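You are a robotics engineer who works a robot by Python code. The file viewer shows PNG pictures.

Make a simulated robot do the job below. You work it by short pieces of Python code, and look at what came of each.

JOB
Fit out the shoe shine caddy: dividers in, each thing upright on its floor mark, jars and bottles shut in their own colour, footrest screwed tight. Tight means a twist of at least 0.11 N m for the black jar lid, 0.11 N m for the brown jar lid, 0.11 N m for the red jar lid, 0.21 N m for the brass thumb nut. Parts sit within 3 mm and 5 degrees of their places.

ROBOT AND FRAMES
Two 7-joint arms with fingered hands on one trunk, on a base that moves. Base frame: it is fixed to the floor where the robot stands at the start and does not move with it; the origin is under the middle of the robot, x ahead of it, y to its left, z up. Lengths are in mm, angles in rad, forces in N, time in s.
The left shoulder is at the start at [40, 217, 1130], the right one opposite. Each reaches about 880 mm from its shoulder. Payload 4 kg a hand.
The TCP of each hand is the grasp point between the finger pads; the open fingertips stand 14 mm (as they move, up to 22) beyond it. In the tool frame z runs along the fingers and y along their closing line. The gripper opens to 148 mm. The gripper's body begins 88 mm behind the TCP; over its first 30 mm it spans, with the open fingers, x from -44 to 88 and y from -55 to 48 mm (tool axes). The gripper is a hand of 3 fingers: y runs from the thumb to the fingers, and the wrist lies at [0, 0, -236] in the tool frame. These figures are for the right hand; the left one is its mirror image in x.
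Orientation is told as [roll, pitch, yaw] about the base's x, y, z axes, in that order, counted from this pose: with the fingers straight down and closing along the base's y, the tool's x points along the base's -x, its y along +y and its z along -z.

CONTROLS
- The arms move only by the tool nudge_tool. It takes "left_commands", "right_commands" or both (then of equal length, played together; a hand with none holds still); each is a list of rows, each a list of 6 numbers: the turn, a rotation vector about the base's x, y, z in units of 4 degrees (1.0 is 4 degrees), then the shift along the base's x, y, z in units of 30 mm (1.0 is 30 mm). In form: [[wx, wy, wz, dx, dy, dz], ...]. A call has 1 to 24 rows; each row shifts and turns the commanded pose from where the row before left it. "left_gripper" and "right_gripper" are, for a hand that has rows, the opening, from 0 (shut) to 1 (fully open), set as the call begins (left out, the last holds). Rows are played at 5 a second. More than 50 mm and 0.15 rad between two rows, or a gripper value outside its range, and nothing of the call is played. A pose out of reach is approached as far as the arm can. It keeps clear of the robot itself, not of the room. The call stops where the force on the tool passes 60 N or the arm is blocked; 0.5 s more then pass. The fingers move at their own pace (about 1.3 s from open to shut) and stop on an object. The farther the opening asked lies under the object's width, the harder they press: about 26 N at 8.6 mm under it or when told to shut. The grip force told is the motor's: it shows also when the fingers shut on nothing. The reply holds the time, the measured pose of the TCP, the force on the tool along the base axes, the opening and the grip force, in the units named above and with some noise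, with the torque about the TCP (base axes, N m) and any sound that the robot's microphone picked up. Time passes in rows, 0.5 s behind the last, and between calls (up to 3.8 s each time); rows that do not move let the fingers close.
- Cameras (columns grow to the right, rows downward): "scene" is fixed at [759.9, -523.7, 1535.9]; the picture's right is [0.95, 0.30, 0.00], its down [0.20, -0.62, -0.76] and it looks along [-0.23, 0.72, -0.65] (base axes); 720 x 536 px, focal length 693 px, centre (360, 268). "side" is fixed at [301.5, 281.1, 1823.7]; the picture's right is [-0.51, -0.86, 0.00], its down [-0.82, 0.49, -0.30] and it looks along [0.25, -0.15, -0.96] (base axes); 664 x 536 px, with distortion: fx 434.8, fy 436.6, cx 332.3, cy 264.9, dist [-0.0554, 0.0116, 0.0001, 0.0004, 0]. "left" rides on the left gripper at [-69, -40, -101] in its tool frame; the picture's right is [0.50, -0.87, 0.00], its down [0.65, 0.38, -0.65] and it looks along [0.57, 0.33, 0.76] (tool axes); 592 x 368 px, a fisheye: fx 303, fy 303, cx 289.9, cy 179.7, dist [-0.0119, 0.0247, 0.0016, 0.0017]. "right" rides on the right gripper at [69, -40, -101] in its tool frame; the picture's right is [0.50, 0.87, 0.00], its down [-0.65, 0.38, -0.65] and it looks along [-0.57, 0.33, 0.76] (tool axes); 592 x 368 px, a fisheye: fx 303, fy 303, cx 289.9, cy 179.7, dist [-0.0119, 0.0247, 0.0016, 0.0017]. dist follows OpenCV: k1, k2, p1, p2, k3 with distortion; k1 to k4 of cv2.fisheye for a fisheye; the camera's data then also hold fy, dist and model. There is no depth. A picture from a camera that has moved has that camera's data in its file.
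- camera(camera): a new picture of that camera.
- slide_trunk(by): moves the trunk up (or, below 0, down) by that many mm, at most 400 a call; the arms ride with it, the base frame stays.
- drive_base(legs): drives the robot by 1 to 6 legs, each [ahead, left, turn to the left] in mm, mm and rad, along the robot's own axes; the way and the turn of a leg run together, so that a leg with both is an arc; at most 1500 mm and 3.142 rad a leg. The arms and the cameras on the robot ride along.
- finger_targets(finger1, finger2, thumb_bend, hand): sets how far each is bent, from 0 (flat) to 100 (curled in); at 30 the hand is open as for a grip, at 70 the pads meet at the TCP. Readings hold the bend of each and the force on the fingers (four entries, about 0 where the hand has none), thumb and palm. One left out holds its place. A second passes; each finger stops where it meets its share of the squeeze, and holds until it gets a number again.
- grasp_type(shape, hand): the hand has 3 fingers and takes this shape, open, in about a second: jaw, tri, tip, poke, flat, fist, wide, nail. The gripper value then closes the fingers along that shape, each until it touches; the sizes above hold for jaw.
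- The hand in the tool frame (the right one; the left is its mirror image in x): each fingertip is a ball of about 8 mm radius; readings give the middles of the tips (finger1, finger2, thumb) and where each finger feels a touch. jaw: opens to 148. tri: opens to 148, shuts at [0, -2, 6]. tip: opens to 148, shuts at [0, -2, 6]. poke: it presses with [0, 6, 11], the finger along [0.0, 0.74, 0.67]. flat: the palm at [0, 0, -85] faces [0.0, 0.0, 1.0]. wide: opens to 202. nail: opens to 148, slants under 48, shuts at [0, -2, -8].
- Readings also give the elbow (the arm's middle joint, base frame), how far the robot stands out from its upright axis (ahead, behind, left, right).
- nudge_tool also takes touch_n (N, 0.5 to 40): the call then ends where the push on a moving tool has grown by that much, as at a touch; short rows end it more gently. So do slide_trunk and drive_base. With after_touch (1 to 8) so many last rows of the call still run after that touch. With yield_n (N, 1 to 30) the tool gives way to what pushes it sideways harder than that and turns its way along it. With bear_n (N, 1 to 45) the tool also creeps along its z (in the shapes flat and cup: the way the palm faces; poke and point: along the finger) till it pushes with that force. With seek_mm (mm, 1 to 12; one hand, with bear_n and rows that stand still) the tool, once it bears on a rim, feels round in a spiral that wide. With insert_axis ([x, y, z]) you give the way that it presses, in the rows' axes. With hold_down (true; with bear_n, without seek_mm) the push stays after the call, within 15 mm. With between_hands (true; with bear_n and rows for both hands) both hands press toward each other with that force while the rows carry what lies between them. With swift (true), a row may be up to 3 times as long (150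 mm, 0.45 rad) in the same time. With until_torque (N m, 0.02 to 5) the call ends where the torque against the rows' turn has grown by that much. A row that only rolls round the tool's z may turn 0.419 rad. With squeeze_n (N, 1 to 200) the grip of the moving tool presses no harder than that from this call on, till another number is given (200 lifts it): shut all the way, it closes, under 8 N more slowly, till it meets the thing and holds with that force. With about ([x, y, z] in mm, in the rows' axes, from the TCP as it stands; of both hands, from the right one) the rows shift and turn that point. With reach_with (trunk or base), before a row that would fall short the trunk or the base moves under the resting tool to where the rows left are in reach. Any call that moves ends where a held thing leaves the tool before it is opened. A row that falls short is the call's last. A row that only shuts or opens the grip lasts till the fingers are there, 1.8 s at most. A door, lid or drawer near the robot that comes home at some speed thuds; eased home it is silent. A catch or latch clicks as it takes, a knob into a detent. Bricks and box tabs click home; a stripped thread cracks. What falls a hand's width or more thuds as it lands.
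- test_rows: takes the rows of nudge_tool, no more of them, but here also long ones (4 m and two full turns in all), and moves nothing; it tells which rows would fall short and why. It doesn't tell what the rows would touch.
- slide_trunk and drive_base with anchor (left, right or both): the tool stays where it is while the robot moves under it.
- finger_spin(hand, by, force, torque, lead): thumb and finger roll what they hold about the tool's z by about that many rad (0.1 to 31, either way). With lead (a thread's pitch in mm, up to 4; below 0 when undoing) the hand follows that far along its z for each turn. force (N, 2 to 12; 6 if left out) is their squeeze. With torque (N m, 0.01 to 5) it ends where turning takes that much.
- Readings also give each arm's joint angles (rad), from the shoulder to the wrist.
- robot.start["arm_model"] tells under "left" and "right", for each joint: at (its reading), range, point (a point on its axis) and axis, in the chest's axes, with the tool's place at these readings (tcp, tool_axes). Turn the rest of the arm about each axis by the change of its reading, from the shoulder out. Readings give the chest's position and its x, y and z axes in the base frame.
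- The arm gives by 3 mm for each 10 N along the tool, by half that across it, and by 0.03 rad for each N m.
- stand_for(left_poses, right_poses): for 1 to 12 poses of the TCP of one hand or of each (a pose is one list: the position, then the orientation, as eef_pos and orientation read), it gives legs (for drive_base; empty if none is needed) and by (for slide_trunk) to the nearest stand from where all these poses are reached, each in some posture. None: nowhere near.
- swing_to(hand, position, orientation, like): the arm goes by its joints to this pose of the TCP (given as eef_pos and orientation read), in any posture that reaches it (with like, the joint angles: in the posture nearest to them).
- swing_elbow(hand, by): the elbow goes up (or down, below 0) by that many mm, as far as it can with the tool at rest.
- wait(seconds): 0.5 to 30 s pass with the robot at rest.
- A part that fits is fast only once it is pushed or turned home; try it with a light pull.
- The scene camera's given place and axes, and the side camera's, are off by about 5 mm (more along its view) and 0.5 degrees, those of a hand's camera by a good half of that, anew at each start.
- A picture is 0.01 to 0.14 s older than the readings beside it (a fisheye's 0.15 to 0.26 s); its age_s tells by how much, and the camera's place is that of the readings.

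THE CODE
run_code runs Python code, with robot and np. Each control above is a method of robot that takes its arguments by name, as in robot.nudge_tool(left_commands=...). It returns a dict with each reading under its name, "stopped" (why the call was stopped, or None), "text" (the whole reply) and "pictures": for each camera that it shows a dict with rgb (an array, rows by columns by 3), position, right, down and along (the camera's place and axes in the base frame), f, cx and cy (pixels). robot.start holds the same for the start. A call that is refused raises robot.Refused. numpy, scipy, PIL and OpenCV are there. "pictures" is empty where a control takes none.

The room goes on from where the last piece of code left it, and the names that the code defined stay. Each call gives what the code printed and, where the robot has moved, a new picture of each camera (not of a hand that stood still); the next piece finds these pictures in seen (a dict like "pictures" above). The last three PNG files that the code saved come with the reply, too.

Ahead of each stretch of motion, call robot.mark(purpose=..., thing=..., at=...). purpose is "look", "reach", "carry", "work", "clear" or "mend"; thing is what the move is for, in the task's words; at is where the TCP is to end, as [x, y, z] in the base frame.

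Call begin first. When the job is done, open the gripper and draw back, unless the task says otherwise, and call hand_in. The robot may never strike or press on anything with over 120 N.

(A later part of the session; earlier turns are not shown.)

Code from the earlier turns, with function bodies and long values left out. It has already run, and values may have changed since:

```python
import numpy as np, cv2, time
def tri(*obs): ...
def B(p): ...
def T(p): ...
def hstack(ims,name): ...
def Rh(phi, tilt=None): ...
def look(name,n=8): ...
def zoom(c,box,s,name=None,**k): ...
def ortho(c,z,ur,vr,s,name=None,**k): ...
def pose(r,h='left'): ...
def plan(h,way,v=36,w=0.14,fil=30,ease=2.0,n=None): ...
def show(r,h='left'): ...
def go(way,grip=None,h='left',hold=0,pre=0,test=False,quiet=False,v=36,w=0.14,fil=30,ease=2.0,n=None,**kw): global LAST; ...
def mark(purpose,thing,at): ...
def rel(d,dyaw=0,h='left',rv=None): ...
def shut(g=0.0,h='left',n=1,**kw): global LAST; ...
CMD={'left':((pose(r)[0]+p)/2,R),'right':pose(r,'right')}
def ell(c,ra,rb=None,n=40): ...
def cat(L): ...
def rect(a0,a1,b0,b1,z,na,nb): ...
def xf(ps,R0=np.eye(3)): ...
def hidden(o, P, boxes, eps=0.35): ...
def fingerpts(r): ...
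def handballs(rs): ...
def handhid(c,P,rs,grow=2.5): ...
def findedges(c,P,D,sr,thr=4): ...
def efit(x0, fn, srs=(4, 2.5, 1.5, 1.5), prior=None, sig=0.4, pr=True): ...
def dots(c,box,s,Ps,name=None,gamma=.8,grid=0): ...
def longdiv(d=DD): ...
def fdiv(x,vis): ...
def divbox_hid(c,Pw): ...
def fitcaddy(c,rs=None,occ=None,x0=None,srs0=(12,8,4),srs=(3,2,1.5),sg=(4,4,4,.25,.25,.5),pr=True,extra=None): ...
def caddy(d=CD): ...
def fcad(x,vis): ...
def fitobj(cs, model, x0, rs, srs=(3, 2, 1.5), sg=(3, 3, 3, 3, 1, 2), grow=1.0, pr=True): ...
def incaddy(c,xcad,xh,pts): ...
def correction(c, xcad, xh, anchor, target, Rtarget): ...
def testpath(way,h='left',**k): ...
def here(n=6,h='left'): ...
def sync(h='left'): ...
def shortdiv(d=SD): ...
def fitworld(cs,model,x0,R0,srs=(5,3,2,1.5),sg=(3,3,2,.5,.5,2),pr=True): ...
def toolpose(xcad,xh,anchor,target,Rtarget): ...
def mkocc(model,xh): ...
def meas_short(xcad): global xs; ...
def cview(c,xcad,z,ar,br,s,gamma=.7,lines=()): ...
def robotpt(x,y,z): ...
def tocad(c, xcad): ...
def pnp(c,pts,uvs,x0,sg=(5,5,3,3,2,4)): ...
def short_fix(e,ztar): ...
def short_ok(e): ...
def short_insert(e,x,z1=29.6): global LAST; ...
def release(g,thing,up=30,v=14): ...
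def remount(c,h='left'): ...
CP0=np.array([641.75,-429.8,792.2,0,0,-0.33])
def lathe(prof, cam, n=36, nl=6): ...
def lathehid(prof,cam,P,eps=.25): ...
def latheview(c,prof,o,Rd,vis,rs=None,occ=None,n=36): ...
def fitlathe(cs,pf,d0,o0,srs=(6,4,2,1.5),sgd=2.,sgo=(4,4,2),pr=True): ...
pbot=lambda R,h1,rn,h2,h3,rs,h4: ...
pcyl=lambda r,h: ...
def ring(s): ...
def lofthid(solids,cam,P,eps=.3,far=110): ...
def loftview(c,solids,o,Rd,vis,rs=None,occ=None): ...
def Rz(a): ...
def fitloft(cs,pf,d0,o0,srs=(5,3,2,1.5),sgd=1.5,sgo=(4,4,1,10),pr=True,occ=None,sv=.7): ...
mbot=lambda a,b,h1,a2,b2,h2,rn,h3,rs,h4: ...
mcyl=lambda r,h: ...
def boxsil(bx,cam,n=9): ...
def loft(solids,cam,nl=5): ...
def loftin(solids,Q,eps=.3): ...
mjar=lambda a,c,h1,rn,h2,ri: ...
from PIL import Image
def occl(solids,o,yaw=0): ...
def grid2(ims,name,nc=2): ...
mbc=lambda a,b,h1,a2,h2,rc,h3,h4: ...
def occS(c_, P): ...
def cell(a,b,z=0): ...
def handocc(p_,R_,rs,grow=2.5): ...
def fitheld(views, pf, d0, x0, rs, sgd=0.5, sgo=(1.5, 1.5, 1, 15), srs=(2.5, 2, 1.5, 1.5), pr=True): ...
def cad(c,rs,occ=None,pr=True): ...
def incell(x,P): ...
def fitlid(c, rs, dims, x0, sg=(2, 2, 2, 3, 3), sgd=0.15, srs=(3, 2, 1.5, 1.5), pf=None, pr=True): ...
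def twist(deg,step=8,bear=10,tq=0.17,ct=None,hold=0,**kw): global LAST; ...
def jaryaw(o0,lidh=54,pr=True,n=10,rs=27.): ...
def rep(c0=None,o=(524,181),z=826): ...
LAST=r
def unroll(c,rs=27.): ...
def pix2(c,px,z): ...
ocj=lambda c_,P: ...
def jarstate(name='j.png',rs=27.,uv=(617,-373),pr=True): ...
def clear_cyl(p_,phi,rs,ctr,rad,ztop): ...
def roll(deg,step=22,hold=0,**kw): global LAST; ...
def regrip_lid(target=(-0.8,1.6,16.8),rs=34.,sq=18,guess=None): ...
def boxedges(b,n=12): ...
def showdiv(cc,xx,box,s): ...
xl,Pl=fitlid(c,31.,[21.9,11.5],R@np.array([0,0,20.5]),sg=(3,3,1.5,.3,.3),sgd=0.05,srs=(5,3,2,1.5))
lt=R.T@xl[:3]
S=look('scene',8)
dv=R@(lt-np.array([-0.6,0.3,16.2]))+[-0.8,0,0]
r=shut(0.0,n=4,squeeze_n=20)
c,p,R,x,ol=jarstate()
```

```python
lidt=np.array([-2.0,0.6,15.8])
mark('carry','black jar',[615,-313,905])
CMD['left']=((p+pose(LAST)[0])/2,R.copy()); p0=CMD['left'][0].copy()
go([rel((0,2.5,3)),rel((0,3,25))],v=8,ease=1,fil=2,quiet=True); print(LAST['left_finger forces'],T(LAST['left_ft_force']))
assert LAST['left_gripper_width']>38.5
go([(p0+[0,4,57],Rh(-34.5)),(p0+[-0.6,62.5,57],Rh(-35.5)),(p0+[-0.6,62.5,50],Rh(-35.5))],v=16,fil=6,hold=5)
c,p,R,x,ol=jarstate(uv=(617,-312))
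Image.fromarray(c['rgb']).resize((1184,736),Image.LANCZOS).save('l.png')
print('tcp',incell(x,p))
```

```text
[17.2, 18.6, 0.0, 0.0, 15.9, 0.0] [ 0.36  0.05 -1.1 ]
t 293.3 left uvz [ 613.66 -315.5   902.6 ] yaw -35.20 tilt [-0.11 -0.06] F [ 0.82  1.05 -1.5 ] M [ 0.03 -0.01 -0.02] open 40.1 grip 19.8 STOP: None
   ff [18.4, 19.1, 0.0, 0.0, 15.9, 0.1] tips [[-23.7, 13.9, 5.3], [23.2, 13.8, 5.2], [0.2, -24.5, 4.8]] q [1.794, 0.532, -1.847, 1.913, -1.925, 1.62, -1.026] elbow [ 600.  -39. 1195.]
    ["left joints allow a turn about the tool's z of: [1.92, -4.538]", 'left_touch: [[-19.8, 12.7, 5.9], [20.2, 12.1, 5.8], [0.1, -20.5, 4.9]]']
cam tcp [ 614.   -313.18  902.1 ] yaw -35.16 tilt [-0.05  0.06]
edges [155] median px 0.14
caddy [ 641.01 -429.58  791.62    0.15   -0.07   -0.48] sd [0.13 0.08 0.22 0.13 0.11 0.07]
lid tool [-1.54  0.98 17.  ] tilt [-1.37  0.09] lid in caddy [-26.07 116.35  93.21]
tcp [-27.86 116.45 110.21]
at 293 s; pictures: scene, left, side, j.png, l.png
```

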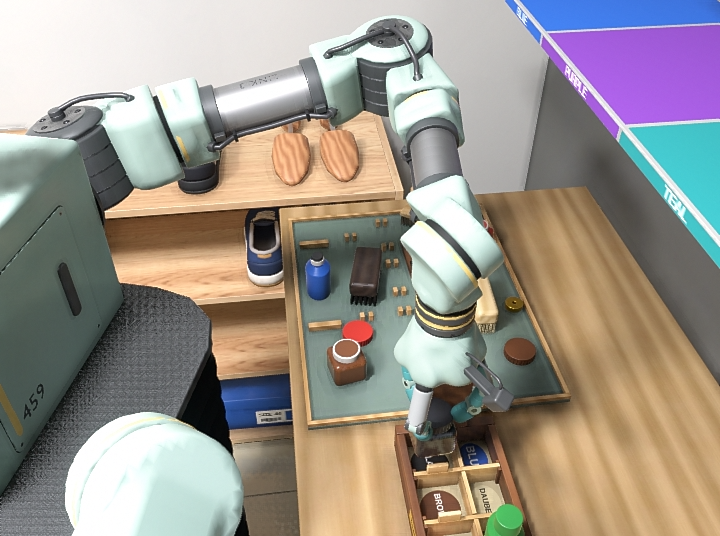

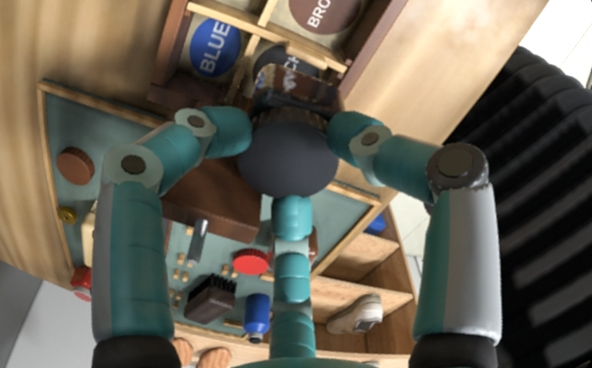

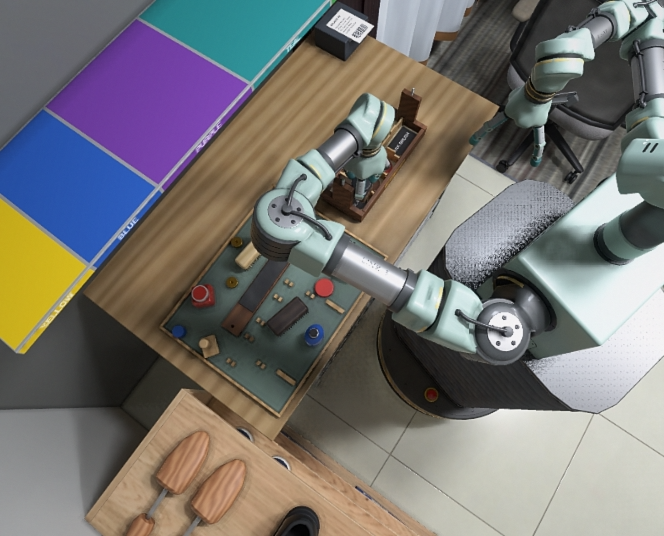

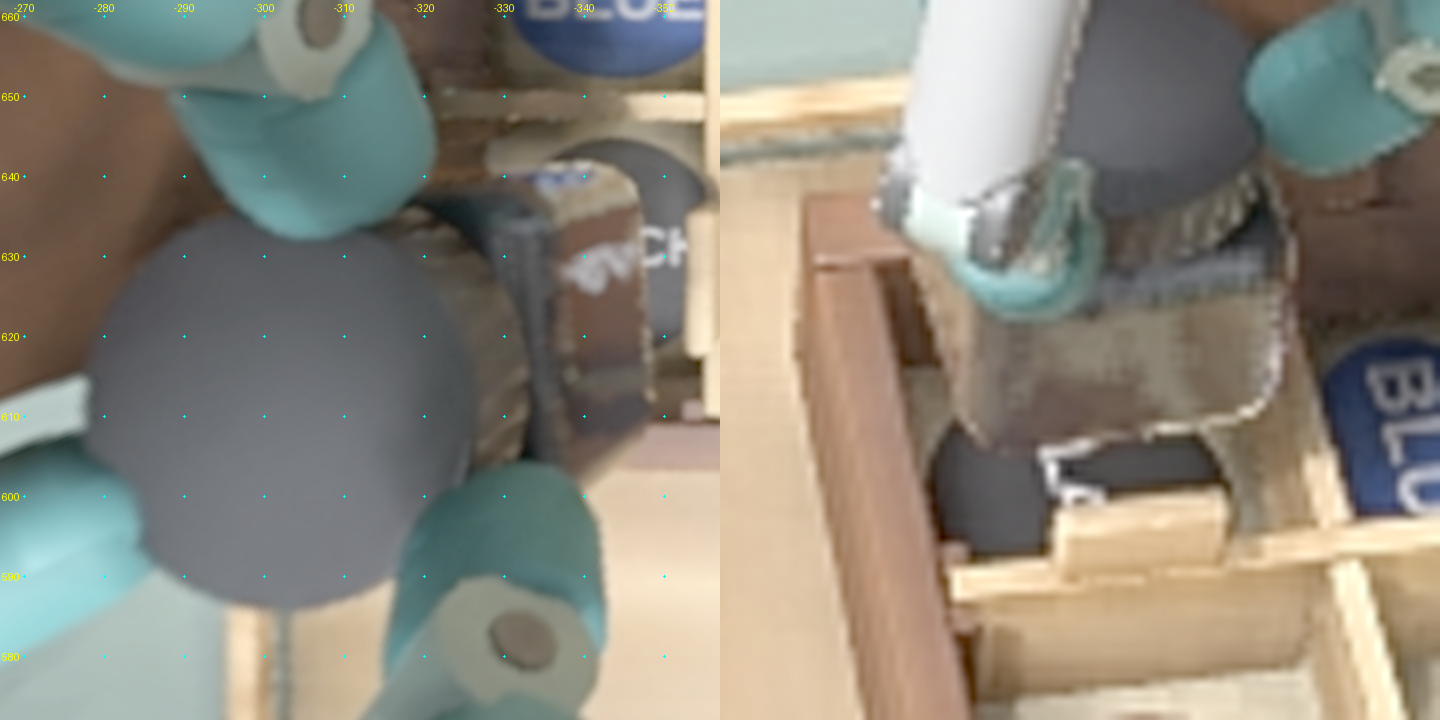

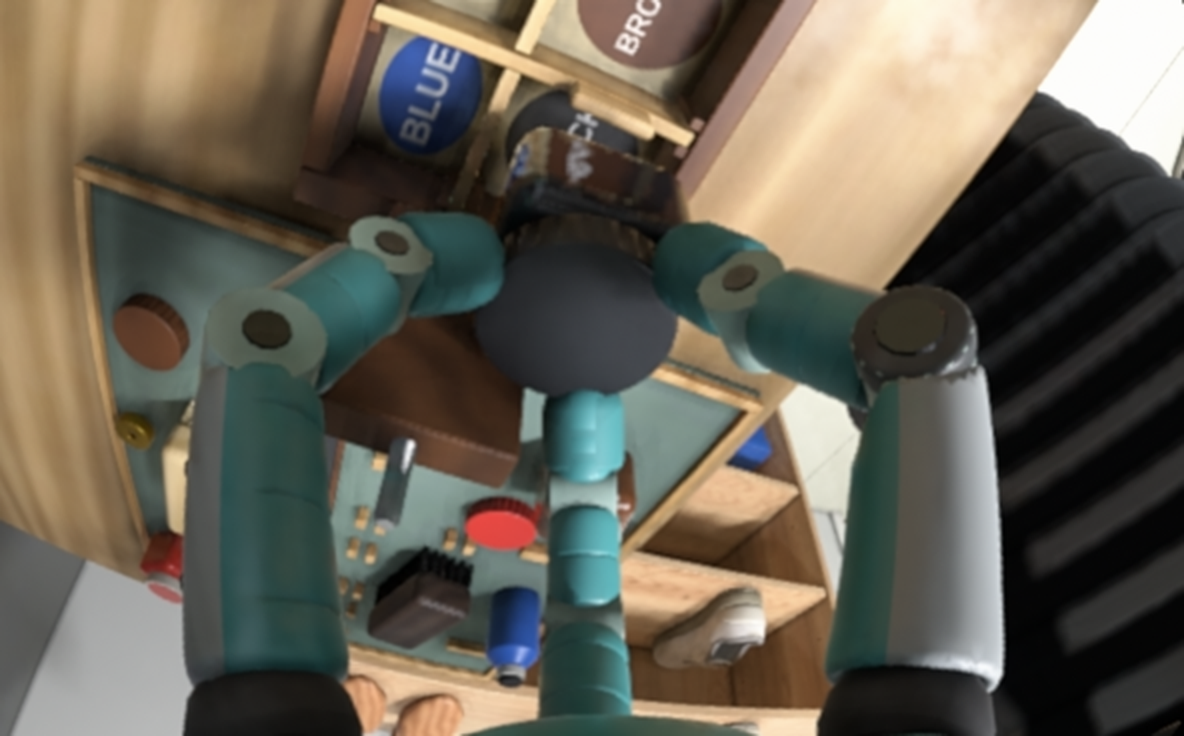

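```python
mark('carry','black jar',[615.3,-311.5,853])
go([rel((1.2,1.6,-5),-2.8),rel((1.2,1.6,-42),-2.8)],v=8,ease=1,fil=2,touch_n=4,quiet=True)
if not LAST['stopped']: go([rel((0,0,-10))],v=2.5,ease=0,touch_n=2.5)
c,p,R,x,ol=jarstate(uv=(617,-312)); print('tcp',incell(x,p))
```

```text
t 297.2 left uvz [ 616.35 -312.57  855.  ] yaw -38.29 tilt [-0.3   0.09] F [-0.34 -0.73  0.4 ] M [-0.03  0.04  0.02] open 40.2 grip 20.4 STOP: stopped in row 5 (left hand): the force on the tool changed by as much as was asked; the commanded pose now lies on the row's line, as far along as the tool got
   ff [17.4, 20.2, 0.1, 0.1, 15.1, 0.0] tips [[-23.7, 15.2, 5.0], [23.6, 13.8, 5.6], [0.5, -25.3, 4.4]] q [1.709, 0.527, -1.888, 1.899, -1.99, 1.546, -1.04] elbow [ 603.  -42. 1166.]
    ["left joints allow a turn about the tool's z of: [1.92, -4.538]", "stopped in row 5 (left hand): the force on the tool changed by as much as was asked; the commanded pose now lies on the row's line, as far along as the tool got", 'left_touch: [[-18.6, 12.7, 5.1], [20.8, 11.9, 5.9], [-0.1, -19.5, 5.2]]']
cam tcp [ 614.97 -312.17  854.34] yaw -38.17 tilt [-0.27  0.15]
edges [136] median px 0.17
caddy [ 640.9  -429.93  792.05    0.02    0.13   -0.34] sd [0.12 0.07 0.21 0.11 0.07 0.07]
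lid tool [-1.61  1.08 17.23] tilt [-1.84 -0.46] lid in caddy [-24.86 117.53  44.95]
tcp [-26.75 117.62  62.19]
at 297 s; pictures: scene, left, side, j.png
```

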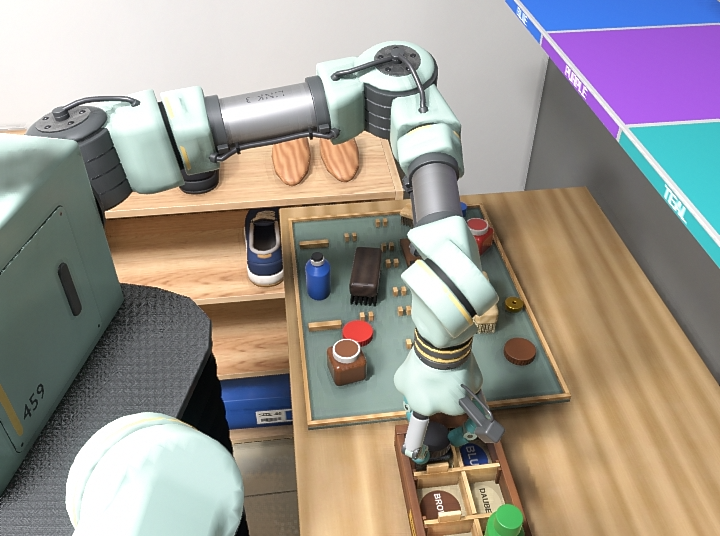

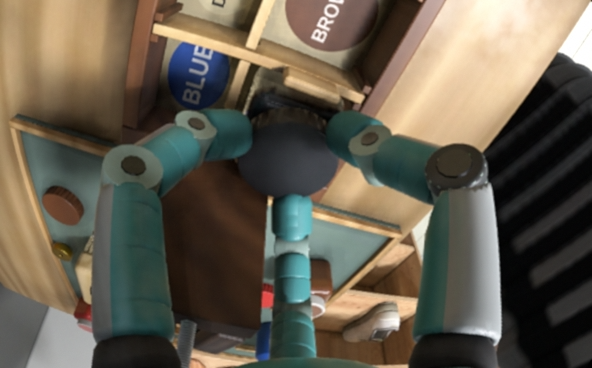

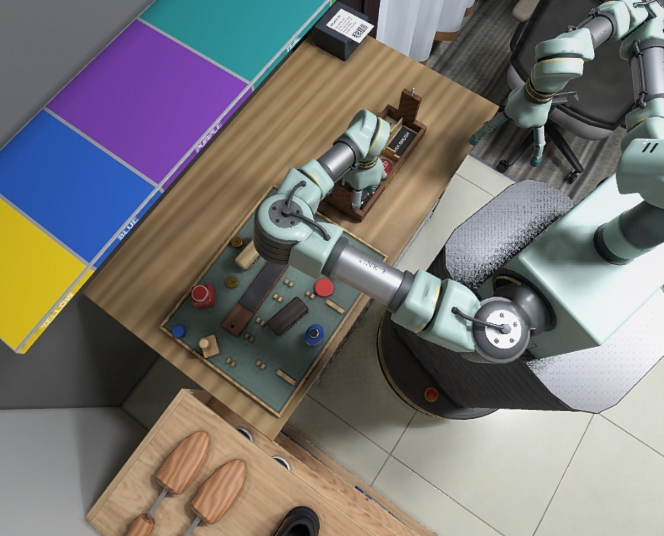

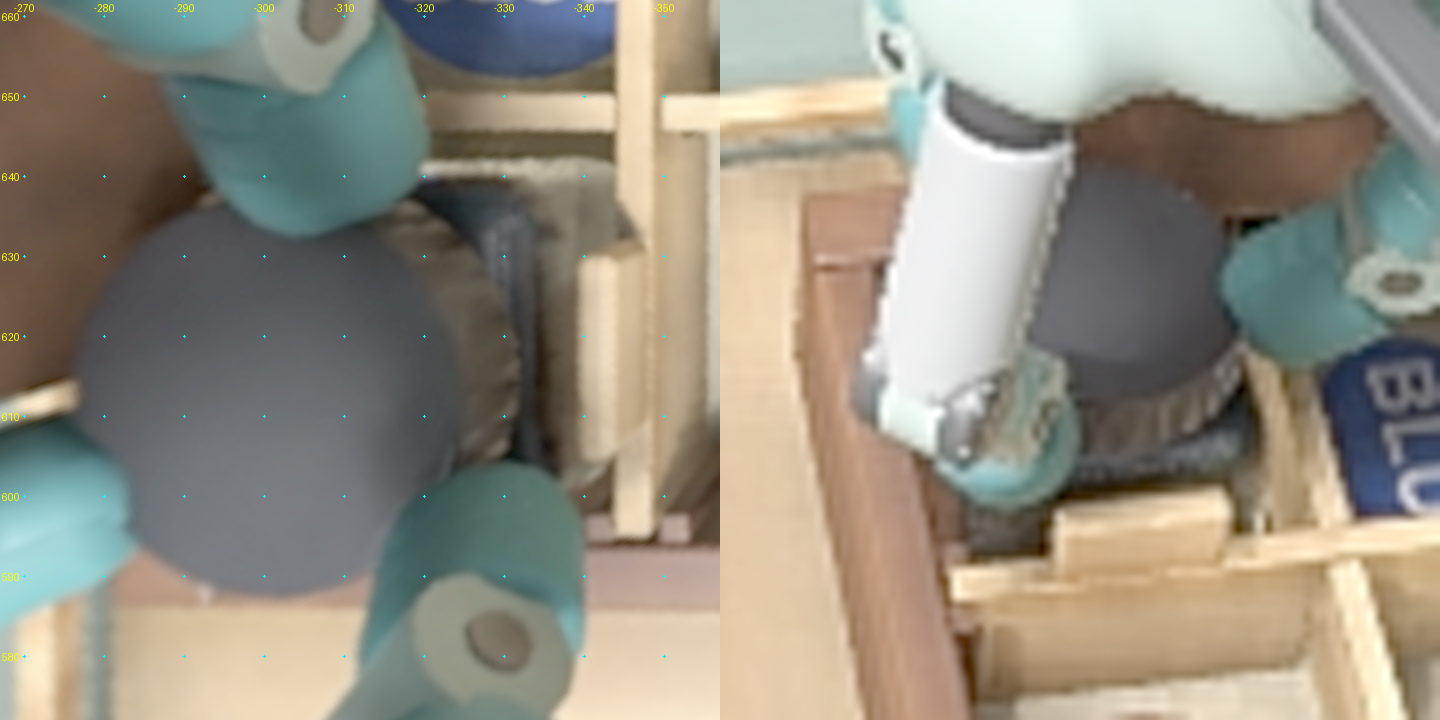

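```python
for zz in (61,65,75,80):
    print(zz,[int(round(clear_cyl(cell(-24.5,-4.3,zz),ph,27,cell(29.6,-4.6)[:2],13.7,792.2+80))) for ph in range(-30,91,10)])
print('open',[int(round(clear_cyl(cell(-24.5,-4.3,61),ph,33,cell(29.6,-4.6)[:2],13.7,792.2+80))) for ph in range(-30,91,10)])
mark('clear','black jar',[615,-312,900])
r=shut(0.36,n=1); assert r['left_finger_force']<3
CMD['left']=((p+pose(r)[0])/2,R.copy()); p0=CMD['left'][0].copy()
go([(p0+[-2,-1,25],None)],v=12,ease=1,quiet=True); print(LAST['left_finger forces'])
way=[(p0+[-8,-4,100],Rh(-36)),([575,-295,975],Rh(0)),([560,-130,950],Rh(110)),([559,-74,900],Rh(165)),([559,-74,832],Rh(200))]
testpath(way)
print([ (a,round(clear_cyl(np.array([559,-74,800.5]),a,37,np.array([534.7,-142.5]),29.7,826.5),1),round(clear_cyl(np.array([559,-74,800.5]),a,37,np.array([534.7,-142.5]),19,835.5),1)) for a in range(120,240,10)])
```

```text
61 [-10, -10, -4, 4, 12, 19, 24, 18, 11, 3, -5, -10, -10]
65 [-10, -9, -3, 4, 12, 19, 24, 18, 11, 3, -4, -9, -10]
75 [-9, -7, -1, 5, 12, 19, 24, 18, 11, 4, -2, -7, -9]
80 [-5, -4, 0, 6, 13, 19, 24, 18, 12, 5, -1, -4, -5]
open [-10, -10, -4, 4, 12, 19, 24, 18, 11, 3, -5, -10, -10]
t 298.4 left uvz [ 615.45 -314.02  852.8 ] yaw -38.29 tilt [-0.25  0.05] F [-0.54  0.25 -0.6 ] M [ 0.01 -0.03  0.02] open 54.1 grip 0.1 STOP: None
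   ff [0.0, 0.1, 0.0, 0.0, 0.0, 0.0] tips [[-30.2, 17.9, 4.8], [30.3, 17.4, 6.2], [0.5, -33.9, 5.3]] q [1.707, 0.525, -1.888, 1.899, -1.991, 1.546, -1.038] elbow [ 603.  -42. 1166.]
    ["left joints allow a turn about the tool's z of: [1.92, -4.538]"]
[0.0, 0.0, 0.1, 0.0, 0.1, 0.1]
10 every row is in reach
[(120, np.float64(-9.5), np.float64(-2.5)), (130, np.float64(-2.3), np.float64(6.9)), (140, np.float64(7.1), np.float64(16.9)), (150, np.float64(16.1), np.float64(26.8)), (160, np.float64(23.9), np.float64(34.6)), (170, np.float64(16.9), np.float64(27.6)), (180, np.float64(8.0), np.float64(17.9)), (190, np.float64(-1.4), np.float64(7.9)), (200, np.float64(-9.5), np.float64(-1.7)), (210, np.float64(-9.5), np.float64(-8.3)), (220, np.float64(-9.5), np.float64(-9.5)), (230, np.float64(-9.5), np.float64(-8.9))]
at 300 s; pictures: scene, left, side
```

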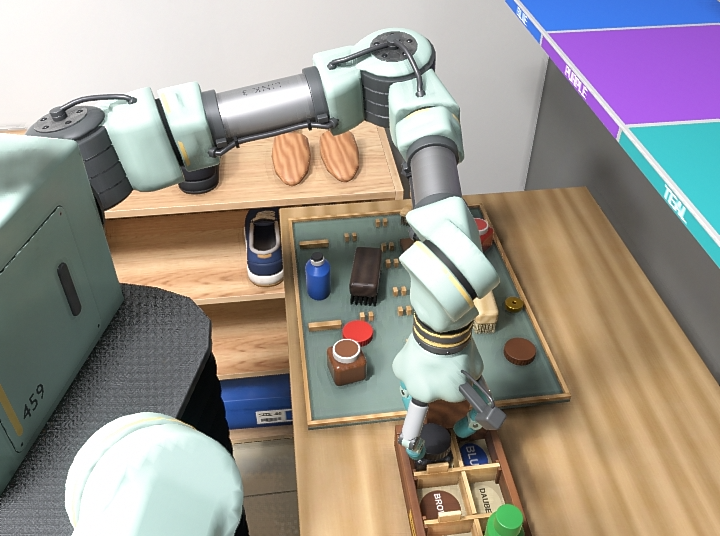

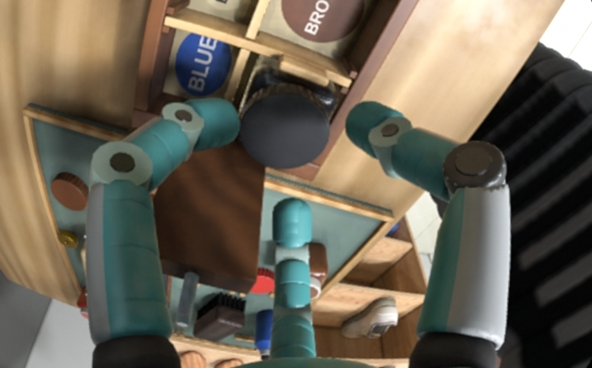

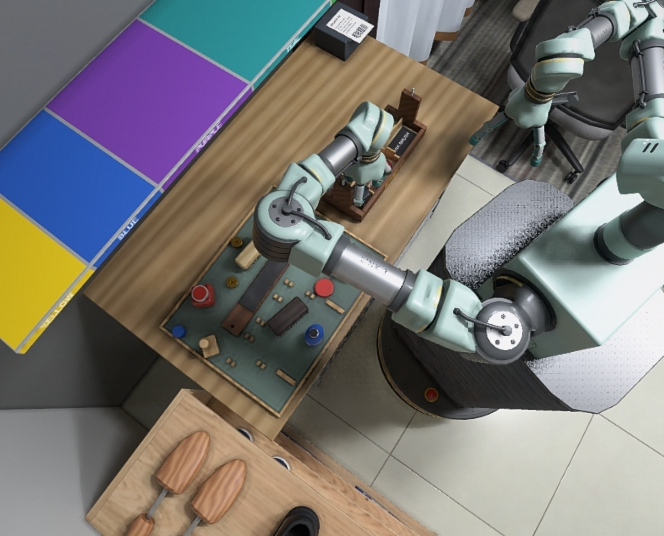

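```python
p0=CMD['left'][0].copy()
way=[(p0+[-4,-3,85],Rh(-37)),([625,-312,985],Rh(0)),([740,-200,985],Rh(90)),([786.5,-141,905],Rh(135)),([786.5,-141,830],Rh(150))]
testpath(way)
for ph in (215,230,245): testpath(way+[([786.5,-141,880],Rh(155)),([534.7,-142.5,890],Rh(ph)),([534.7,-142.5,845],Rh(ph))])
mark('reach','brown jar lid',[786.5,-141,830])
go(way,hold=6,fil=25,w=0.145)
c,p,R=here(8)
xl,Pl=fitlid(c,34.,[21.9,11.5],np.array([786.5,-141,784.2])-p,sg=(4,4,.7,.2,.2),sgd=0.1,srs=(6,4,2,1.5)); print('lid',p+xl[:3])
dots(c,(150,20,430,220),4,[Pl],'l.png')
```

```text
9 every row is in reach
12 every row is in reach
12 every row is in reach
13 left hand would fall short: row 13 (row 13: joint 5, 7 at its end (1 is at the shoulder); short by 21.0 mm and 0.087 rad; another posture of the arm reaches the last pose; with reach_with the robot looks for a place from which the rows are in reach)
t 305.8 left uvz [ 761.55 -171.07  939.7 ] yaw 116.69 tilt [ 1.21 -0.74] F [-0.01  0.22  1.3 ] M [-0.03 -0.07  0.01] open 52.8 grip 0.0 STOP: stopped in row 24 (left hand): the arm was blocked (hand on something outside); the commanded pose is now the measured one
   ff [0.1, 0.0, 0.1, 0.0, 0.0, 0.0] tips [[-30.0, 16.8, 6.4], [30.3, 17.4, 6.2], [0.5, -33.9, 5.3]] q [1.747, 0.764, -1.728, 1.449, -2.037, 1.855, 0.852] elbow [ 581.   46. 1176.]
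    ["left joints allow a turn about the tool's z of: [3.84, -2.618]", 'the left wrist leant on something, up to 110 N', 'hardest press of base, trunk or arm so far: 108 N', 'stops so far: 1', 'stopped in row 24 (left hand): the arm was blocked (hand on something outside); the commanded pose is now the measured one']
cam tcp [ 761.14 -172.66  939.65] yaw 116.66 tilt [ 1.26 -0.87]
edges [46] median px 0.16
lid off [  24.46   31.88 -155.84] tilt rv [0.01 0.01] dims [21.81 11.49] sd [0.1  0.19 0.62 0.2  0.2 ]
lid [ 785.6  -140.78  783.81]
at 306 s; hardest press of base, trunk or arm so far: 108 N; pictures: scene, right, left, side, l.png
```

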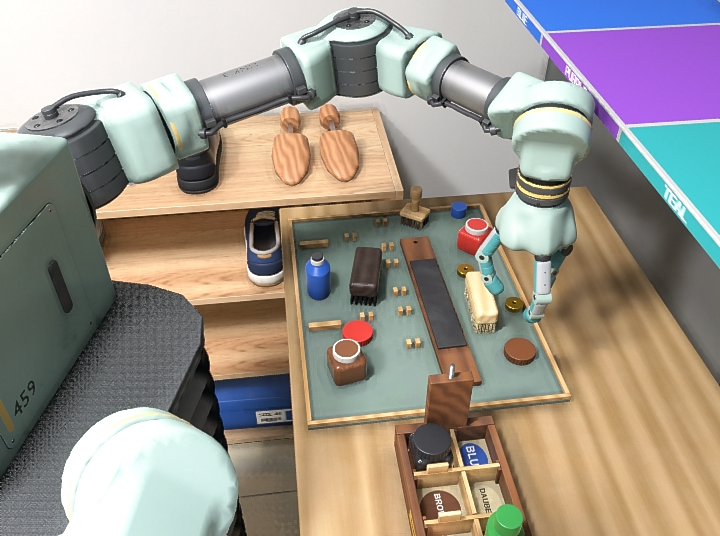

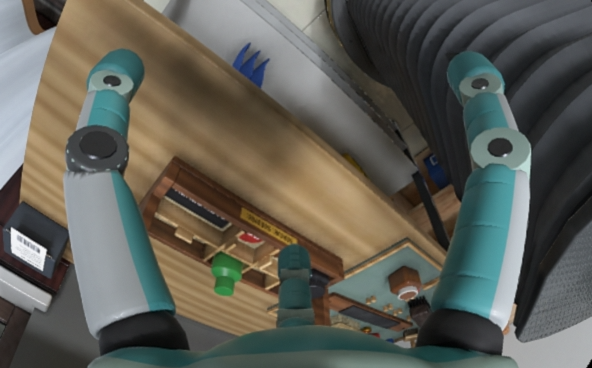

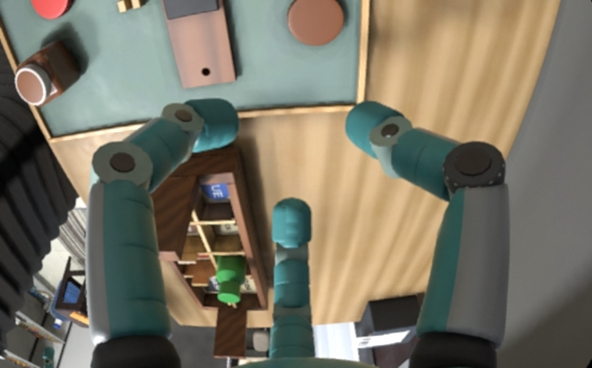

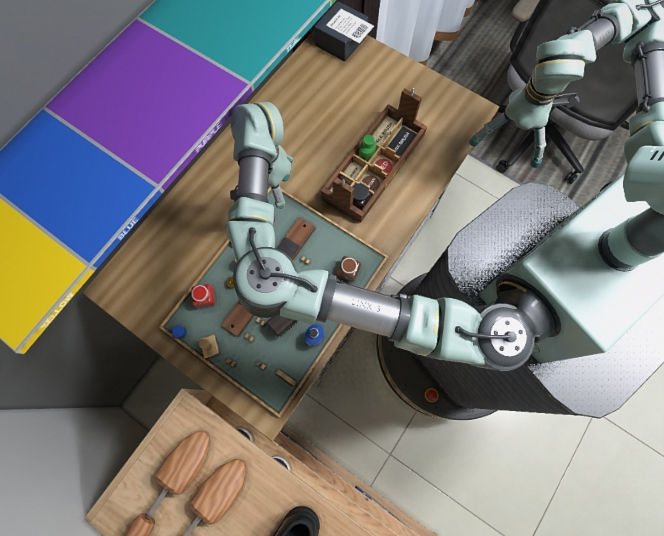

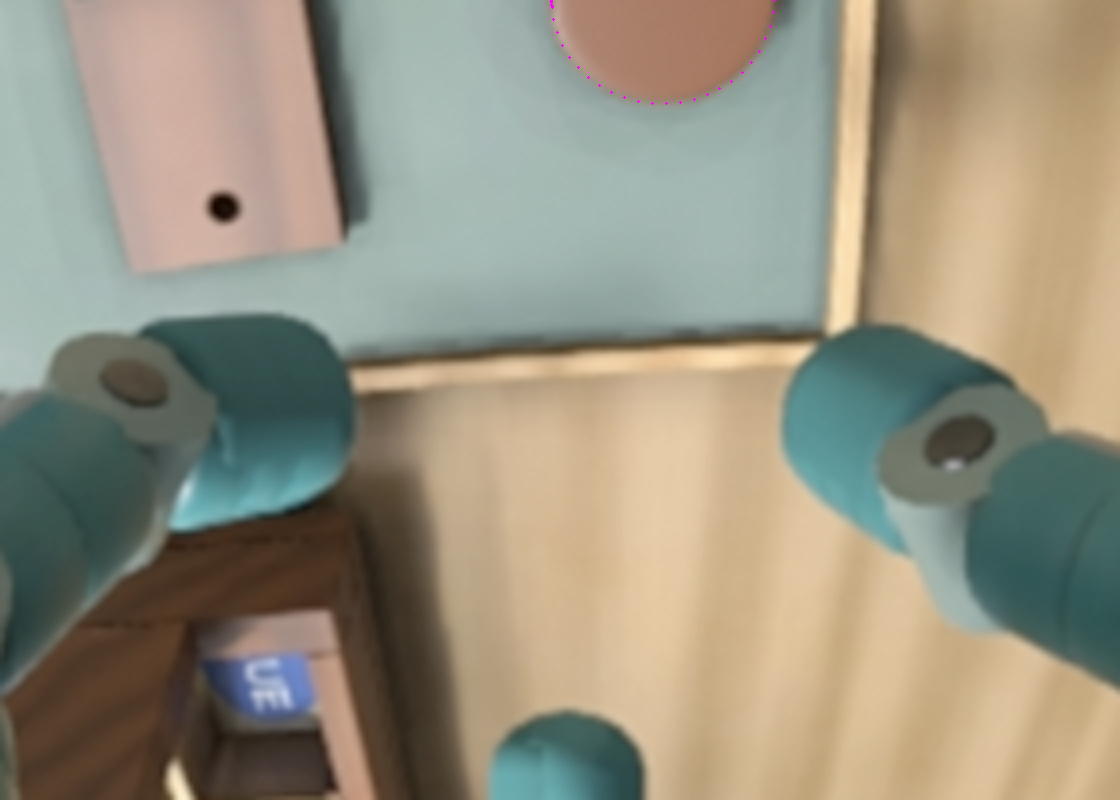

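```python
S=look('scene',10); D=look('side',10)
print(LAST['text'])
zoom(S,(480,0,720,260),4,'s.png'); zoom(D,(130,50,320,250),5,'d.png')
```

```text
time: 305.8
left_eef_pos: [762.5, 166.8, 939.7]
left_orientation: [-0.013, 0.021, 2.473]
left_ft_force: [-0.1, 0.2, 1.3]
left_wrist_torque: [0.0, -0.08, 0.01]
left_gripper_width: 52.8
left_finger_force: 0.0
left_shape: jaw
left_bend: [56.0, 56.0, 55.0]
left_finger forces: [0.1, 0.0, 0.1, 0.0, 0.0, 0.0]
left_fingertips: [[-30.0, 16.8, 6.4], [30.3, 17.4, 6.2], [0.5, -33.9, 5.3]]
left_joint angles: [1.747, 0.764, -1.728, 1.449, -2.037, 1.855, 0.852]
left_elbow: [507.3, 287.6, 1176.2]
right_eef_pos: [588.2, -356.5, 965.1]
right_orientation: [-0.002, -0.008, 0.658]
right_ft_force: [-0.1, -0.5, 1.5]
right_wrist_torque: [0.01, -0.03, 0.01]
right_gripper_width: 148.0
right_finger_force: 0.0
right_shape: jaw
right_bend: [30.0, 30.0, 30.0]
right_finger forces: [0.0, 0.0, 0.0, 0.1, 0.0, 0.0]
right_fingertips: [[71.1, 41.1, 6.0], [-71.0, 41.0, 5.6], [0.2, -82.1, 6.0]]
right_joint angles: [1.662, 0.86, -1.377, 2.45, -2.04, 2.086, 1.951]
right_elbow: [607.4, -634.0, 1159.6]
left joints allow a turn about the tool's z of: [3.84, -2.618]
the left wrist leant on something, up to 110 N
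trunk travel left (down, up): [-301.0, 205.0]
robot x, y, heading: [253.3, -204.3, 0.134]
stands out: [616.0, 276.0, 521.0, 543.0]
chest position: [245.4, -204.7, 1130.5]
chest axes: [[0.9909, 0.1347, 0.0045], [-0.1347, 0.9909, -0.0005], [-0.0045, -0.0001, 1.0]]
hardest press of base, trunk or arm so far: 108 N
stops so far: 1
stopped in row 24 (left hand): the arm was blocked (hand on something outside); the commanded pose is now the measured one
at 306 s; hardest press of base, trunk or arm so far: 108 N; pictures: s.png, d.png
```

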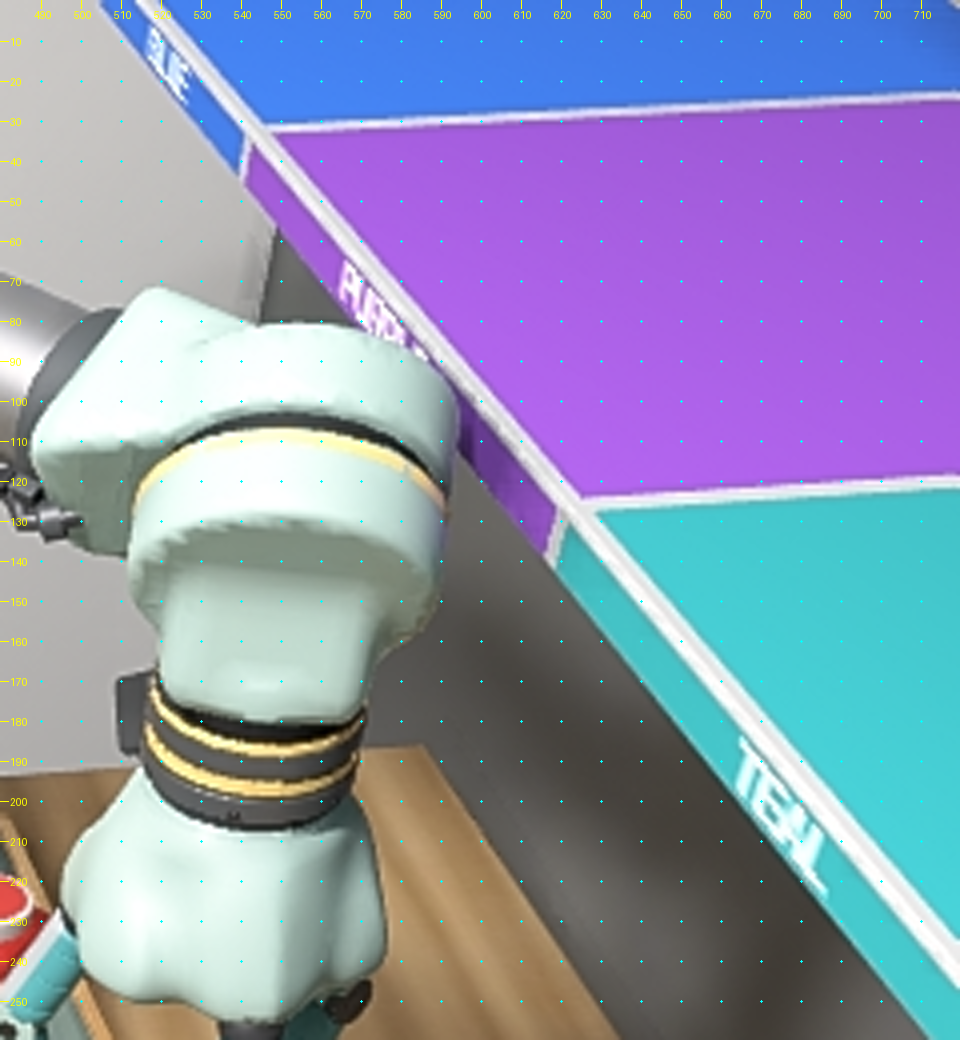

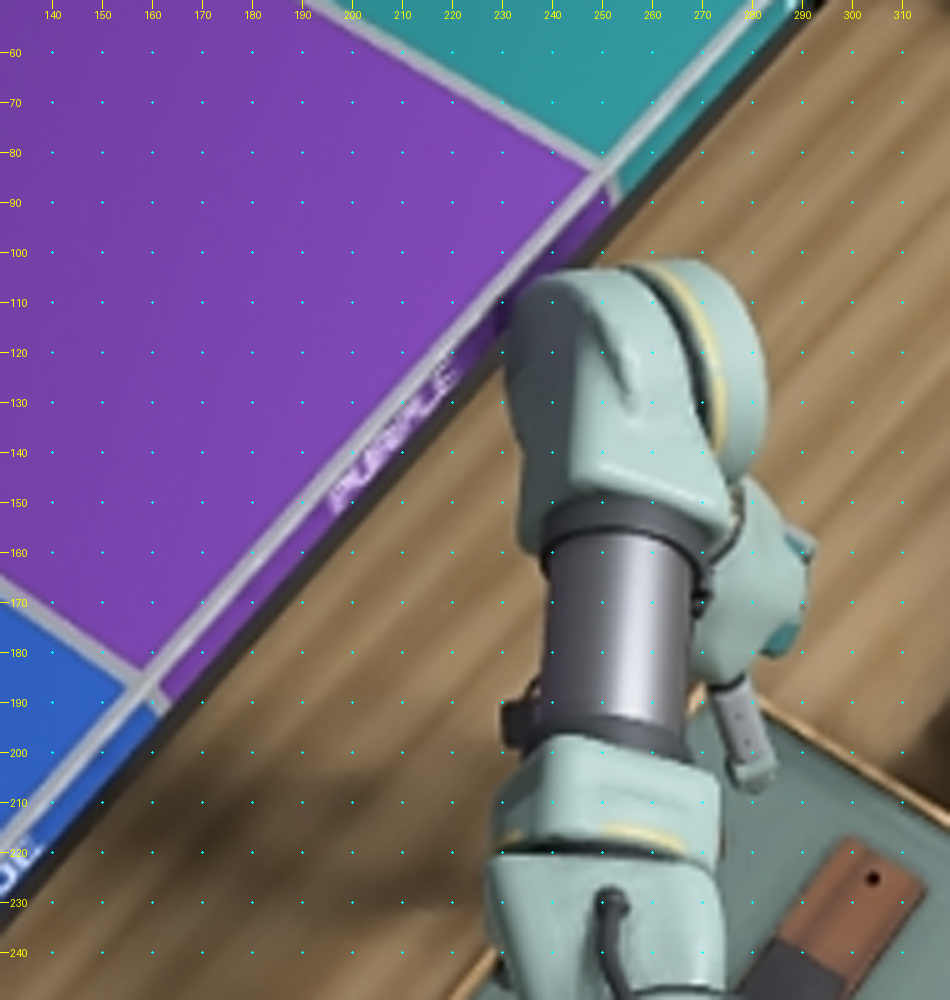

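```python
for a,b,n in [((542.5,33.5),(159.5,188.5),'blue/purple top'),((540.3,45.5),(162.8,192.3),'blue/purple bottom'),((621,127.5),(251,84.5),'purple/teal top'),((617.8,141.5),(253.5,89.5),'purple/teal bottom')]:
    P,e=tri((S,a),(D,b)); print(n,T(P),e)
am=robot.start['arm_model']['left']; print(am)
p,R=pose(LAST); print('wrist centre',p+R@np.array([0,0,-236]))
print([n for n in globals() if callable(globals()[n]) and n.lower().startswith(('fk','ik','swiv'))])
```

```text
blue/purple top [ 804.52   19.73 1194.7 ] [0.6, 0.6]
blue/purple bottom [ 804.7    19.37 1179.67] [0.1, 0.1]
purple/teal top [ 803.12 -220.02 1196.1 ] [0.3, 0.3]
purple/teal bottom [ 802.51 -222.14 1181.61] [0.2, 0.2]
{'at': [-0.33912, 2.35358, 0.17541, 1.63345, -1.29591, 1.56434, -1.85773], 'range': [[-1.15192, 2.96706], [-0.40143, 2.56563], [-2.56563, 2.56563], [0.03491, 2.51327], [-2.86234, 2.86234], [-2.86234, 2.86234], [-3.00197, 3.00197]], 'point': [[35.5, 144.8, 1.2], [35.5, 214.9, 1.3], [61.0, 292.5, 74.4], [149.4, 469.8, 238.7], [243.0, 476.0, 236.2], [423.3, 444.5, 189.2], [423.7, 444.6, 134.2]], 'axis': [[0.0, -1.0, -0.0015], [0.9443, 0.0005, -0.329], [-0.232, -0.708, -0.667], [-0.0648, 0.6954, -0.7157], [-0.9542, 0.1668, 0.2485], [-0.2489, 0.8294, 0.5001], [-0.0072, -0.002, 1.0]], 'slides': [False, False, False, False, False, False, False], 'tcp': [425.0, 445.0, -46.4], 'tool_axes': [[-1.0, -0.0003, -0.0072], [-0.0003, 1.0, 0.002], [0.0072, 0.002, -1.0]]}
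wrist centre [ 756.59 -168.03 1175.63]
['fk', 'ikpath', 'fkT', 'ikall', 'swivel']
at 306 s; hardest press of base, trunk or arm so far: 108 N; pictures: none, as the robot has not moved
```

```python
def shelfgap(P,Rr):
    W=P+Rr@np.array([0,0,-236.]); du=np.maximum(803.5-W[...,0],0); dz=np.maximum(np.maximum(1180-W[...,2],W[...,2]-1196),0)
    return np.hypot(du,dz)
_plan0=plan
SHELFMIN=80
def plan(h,way,*a,**k):
    rows,(Pp,Rr)=_plan0(h,way,*a,**k); g=shelfgap(Pp,Rr)
    bad=(g<SHELFMIN)&(g<g[0]-0.5) if g[0]<SHELFMIN else g<SHELFMIN
    if bad.any(): raise RuntimeError('shelf: wrist centre only %.0f mm from it at %s'%(g[bad].min(),Pp[bad][g[bad].argmin()]))
    return rows,(Pp,Rr)
CMD['left']=pose(LAST); p0=CMD['left'][0].copy()
mark('mend','brown jar lid',[715,-168,935])
go([(p0+[-45,2,0],Rh(120))],v=12,ease=1,hold=2)
print(LAST['chest position'],LAST['chest axes'],LAST['robot x, y, heading'])
c,p,R=here(3); print(shelfgap(p,R))
```

```text
t 307.4 left uvz [ 717.89 -171.01  937.8 ] yaw 119.79 tilt [-0.05 -0.03] F [-0.22 -0.01 -0.2 ] M [ 0.   -0.02 -0.01] open 52.8 grip 0.1 STOP: None
   ff [0.0, 0.1, 0.0, 0.0, 0.0, 0.0] tips [[-30.0, 16.8, 6.4], [30.3, 17.4, 6.2], [0.5, -33.9, 5.3]] q [1.758, 0.841, -1.709, 1.679, -2.056, 1.89, 1.044] elbow [ 568.   70. 1178.]
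    ["left joints allow a turn about the tool's z of: [4.014, -2.443]", 'the left wrist leant on something, up to 31 N', 'hardest press of base, trunk or arm so far: 108 N', 'stops so far: 1']
[255.5, -202.9, 1130.2] [[0.9909, 0.1344, -0.0041], [-0.1344, 0.9909, -0.0002], [0.004, 0.0007, 1.0]] [253.1, -204.4, 0.134]
cam tcp [ 719.15 -171.25  936.78] yaw 119.97 tilt [0.02 0.09]
84.72693086297406
at 307 s; hardest press of base, trunk or arm so far: 108 N; pictures: scene, right, left, side
```

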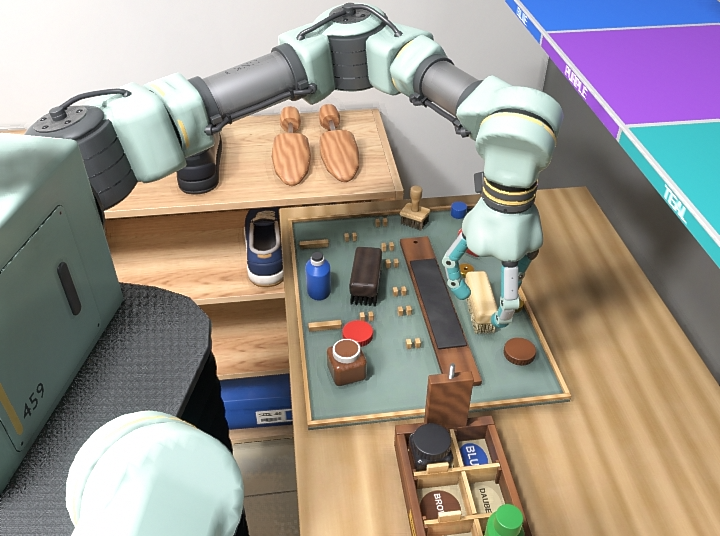

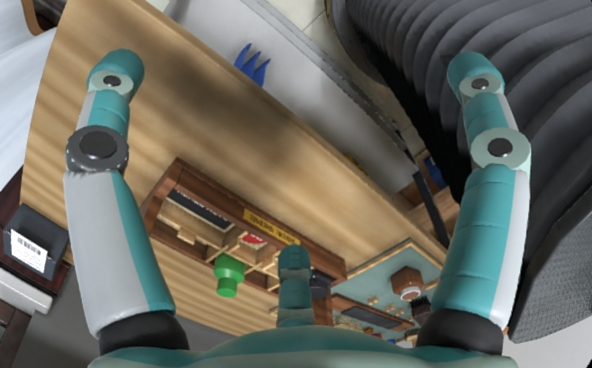

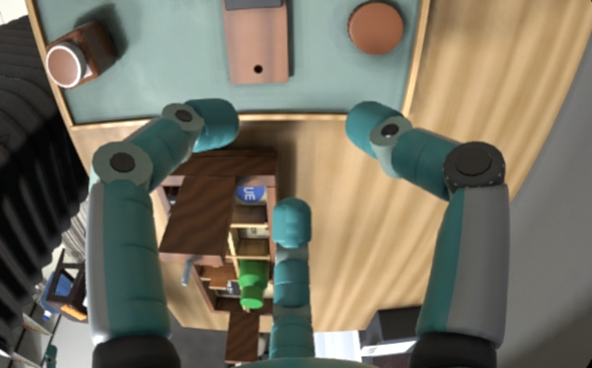

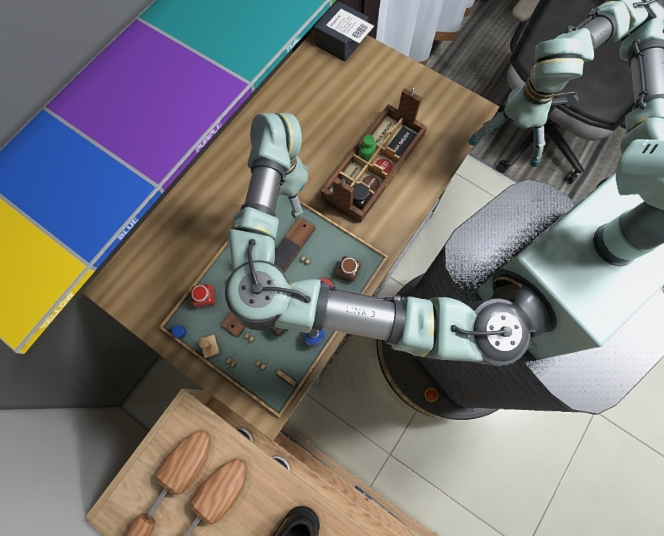

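```python
S=look('scene',4); D=look('side',4)
for a,b,n in [((341,163),(193,445),'shoe tree far'),((290,165),(233,473),'shoe tree near'),((403,196),(184,389),'rack corner')]:
    P,e=tri((S,a),(D,b)); print(n,T(P),e)
CMD['left']=((p+pose(LAST)[0])/2,R.copy())
way=[([718,-165,862],Rh(135)),([785.6,-141,845],Rh(150)),([785.6,-141,828],Rh(150))]
rows,(Pp,Rr)=plan('left',way,fil=15); print(shelfgap(Pp,Rr).round())
testpath(way)
mark('reach','brown jar lid',[785.6,-141,828])
go(way,hold=5,fil=15,v=24)
c,p,R=here(8)
xl,Pl=fitlid(c,34.,[21.9,11.5],np.array([785.6,-141,784.2])-p,sg=(4,4,.7,.2,.2),sgd=0.1,srs=(6,4,2,1.5)); print('lid',p+xl[:3])
dots(c,(150,20,430,220),4,[Pl],'l.png')
```

```text
shoe tree far [590.16 381.89 801.38] [3.5, 3.5]
shoe tree near [486.02 374.84 808.54] [0.1, 0.1]
rack corner [698.45 308.14 761.83] [1.1, 1.1]
[ 85.  87.  94. 111. 108. 101. 107. 117.]
2 every row is in reach
t 310.7 left uvz [ 784.43 -142.35  829.  ] yaw 149.98 tilt [-0.16 -0.17] F [-0.45 -0.01 -0.7 ] M [ 0.01 -0.03  0.01] open 52.8 grip 0.0 STOP: None
   ff [0.0, 0.1, 0.1, 0.0, 0.1, 0.1] tips [[-30.0, 16.8, 6.4], [30.3, 17.4, 6.2], [0.5, -33.9, 5.3]] q [1.497, 0.787, -1.651, 1.346, -2.114, 1.71, 1.388] elbow [ 581.   50. 1108.]
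    ["left joints allow a turn about the tool's z of: [4.363, -1.92]", 'hardest press of base, trunk or arm so far: 108 N', 'stops so far: 1']
cam tcp [ 786.49 -142.3   829.5 ] yaw 149.97 tilt [-0.   -0.16]
edges [21] median px 0.32
lid off [  3.26   2.28 -45.28] tilt rv [0.   0.01] dims [21.9 11.5] sd [0.3  0.4  0.59 0.2  0.2 ]
lid [ 789.75 -140.02  784.22]
at 311 s; hardest press of base, trunk or arm so far: 108 N; pictures: scene, left, side, l.png
```

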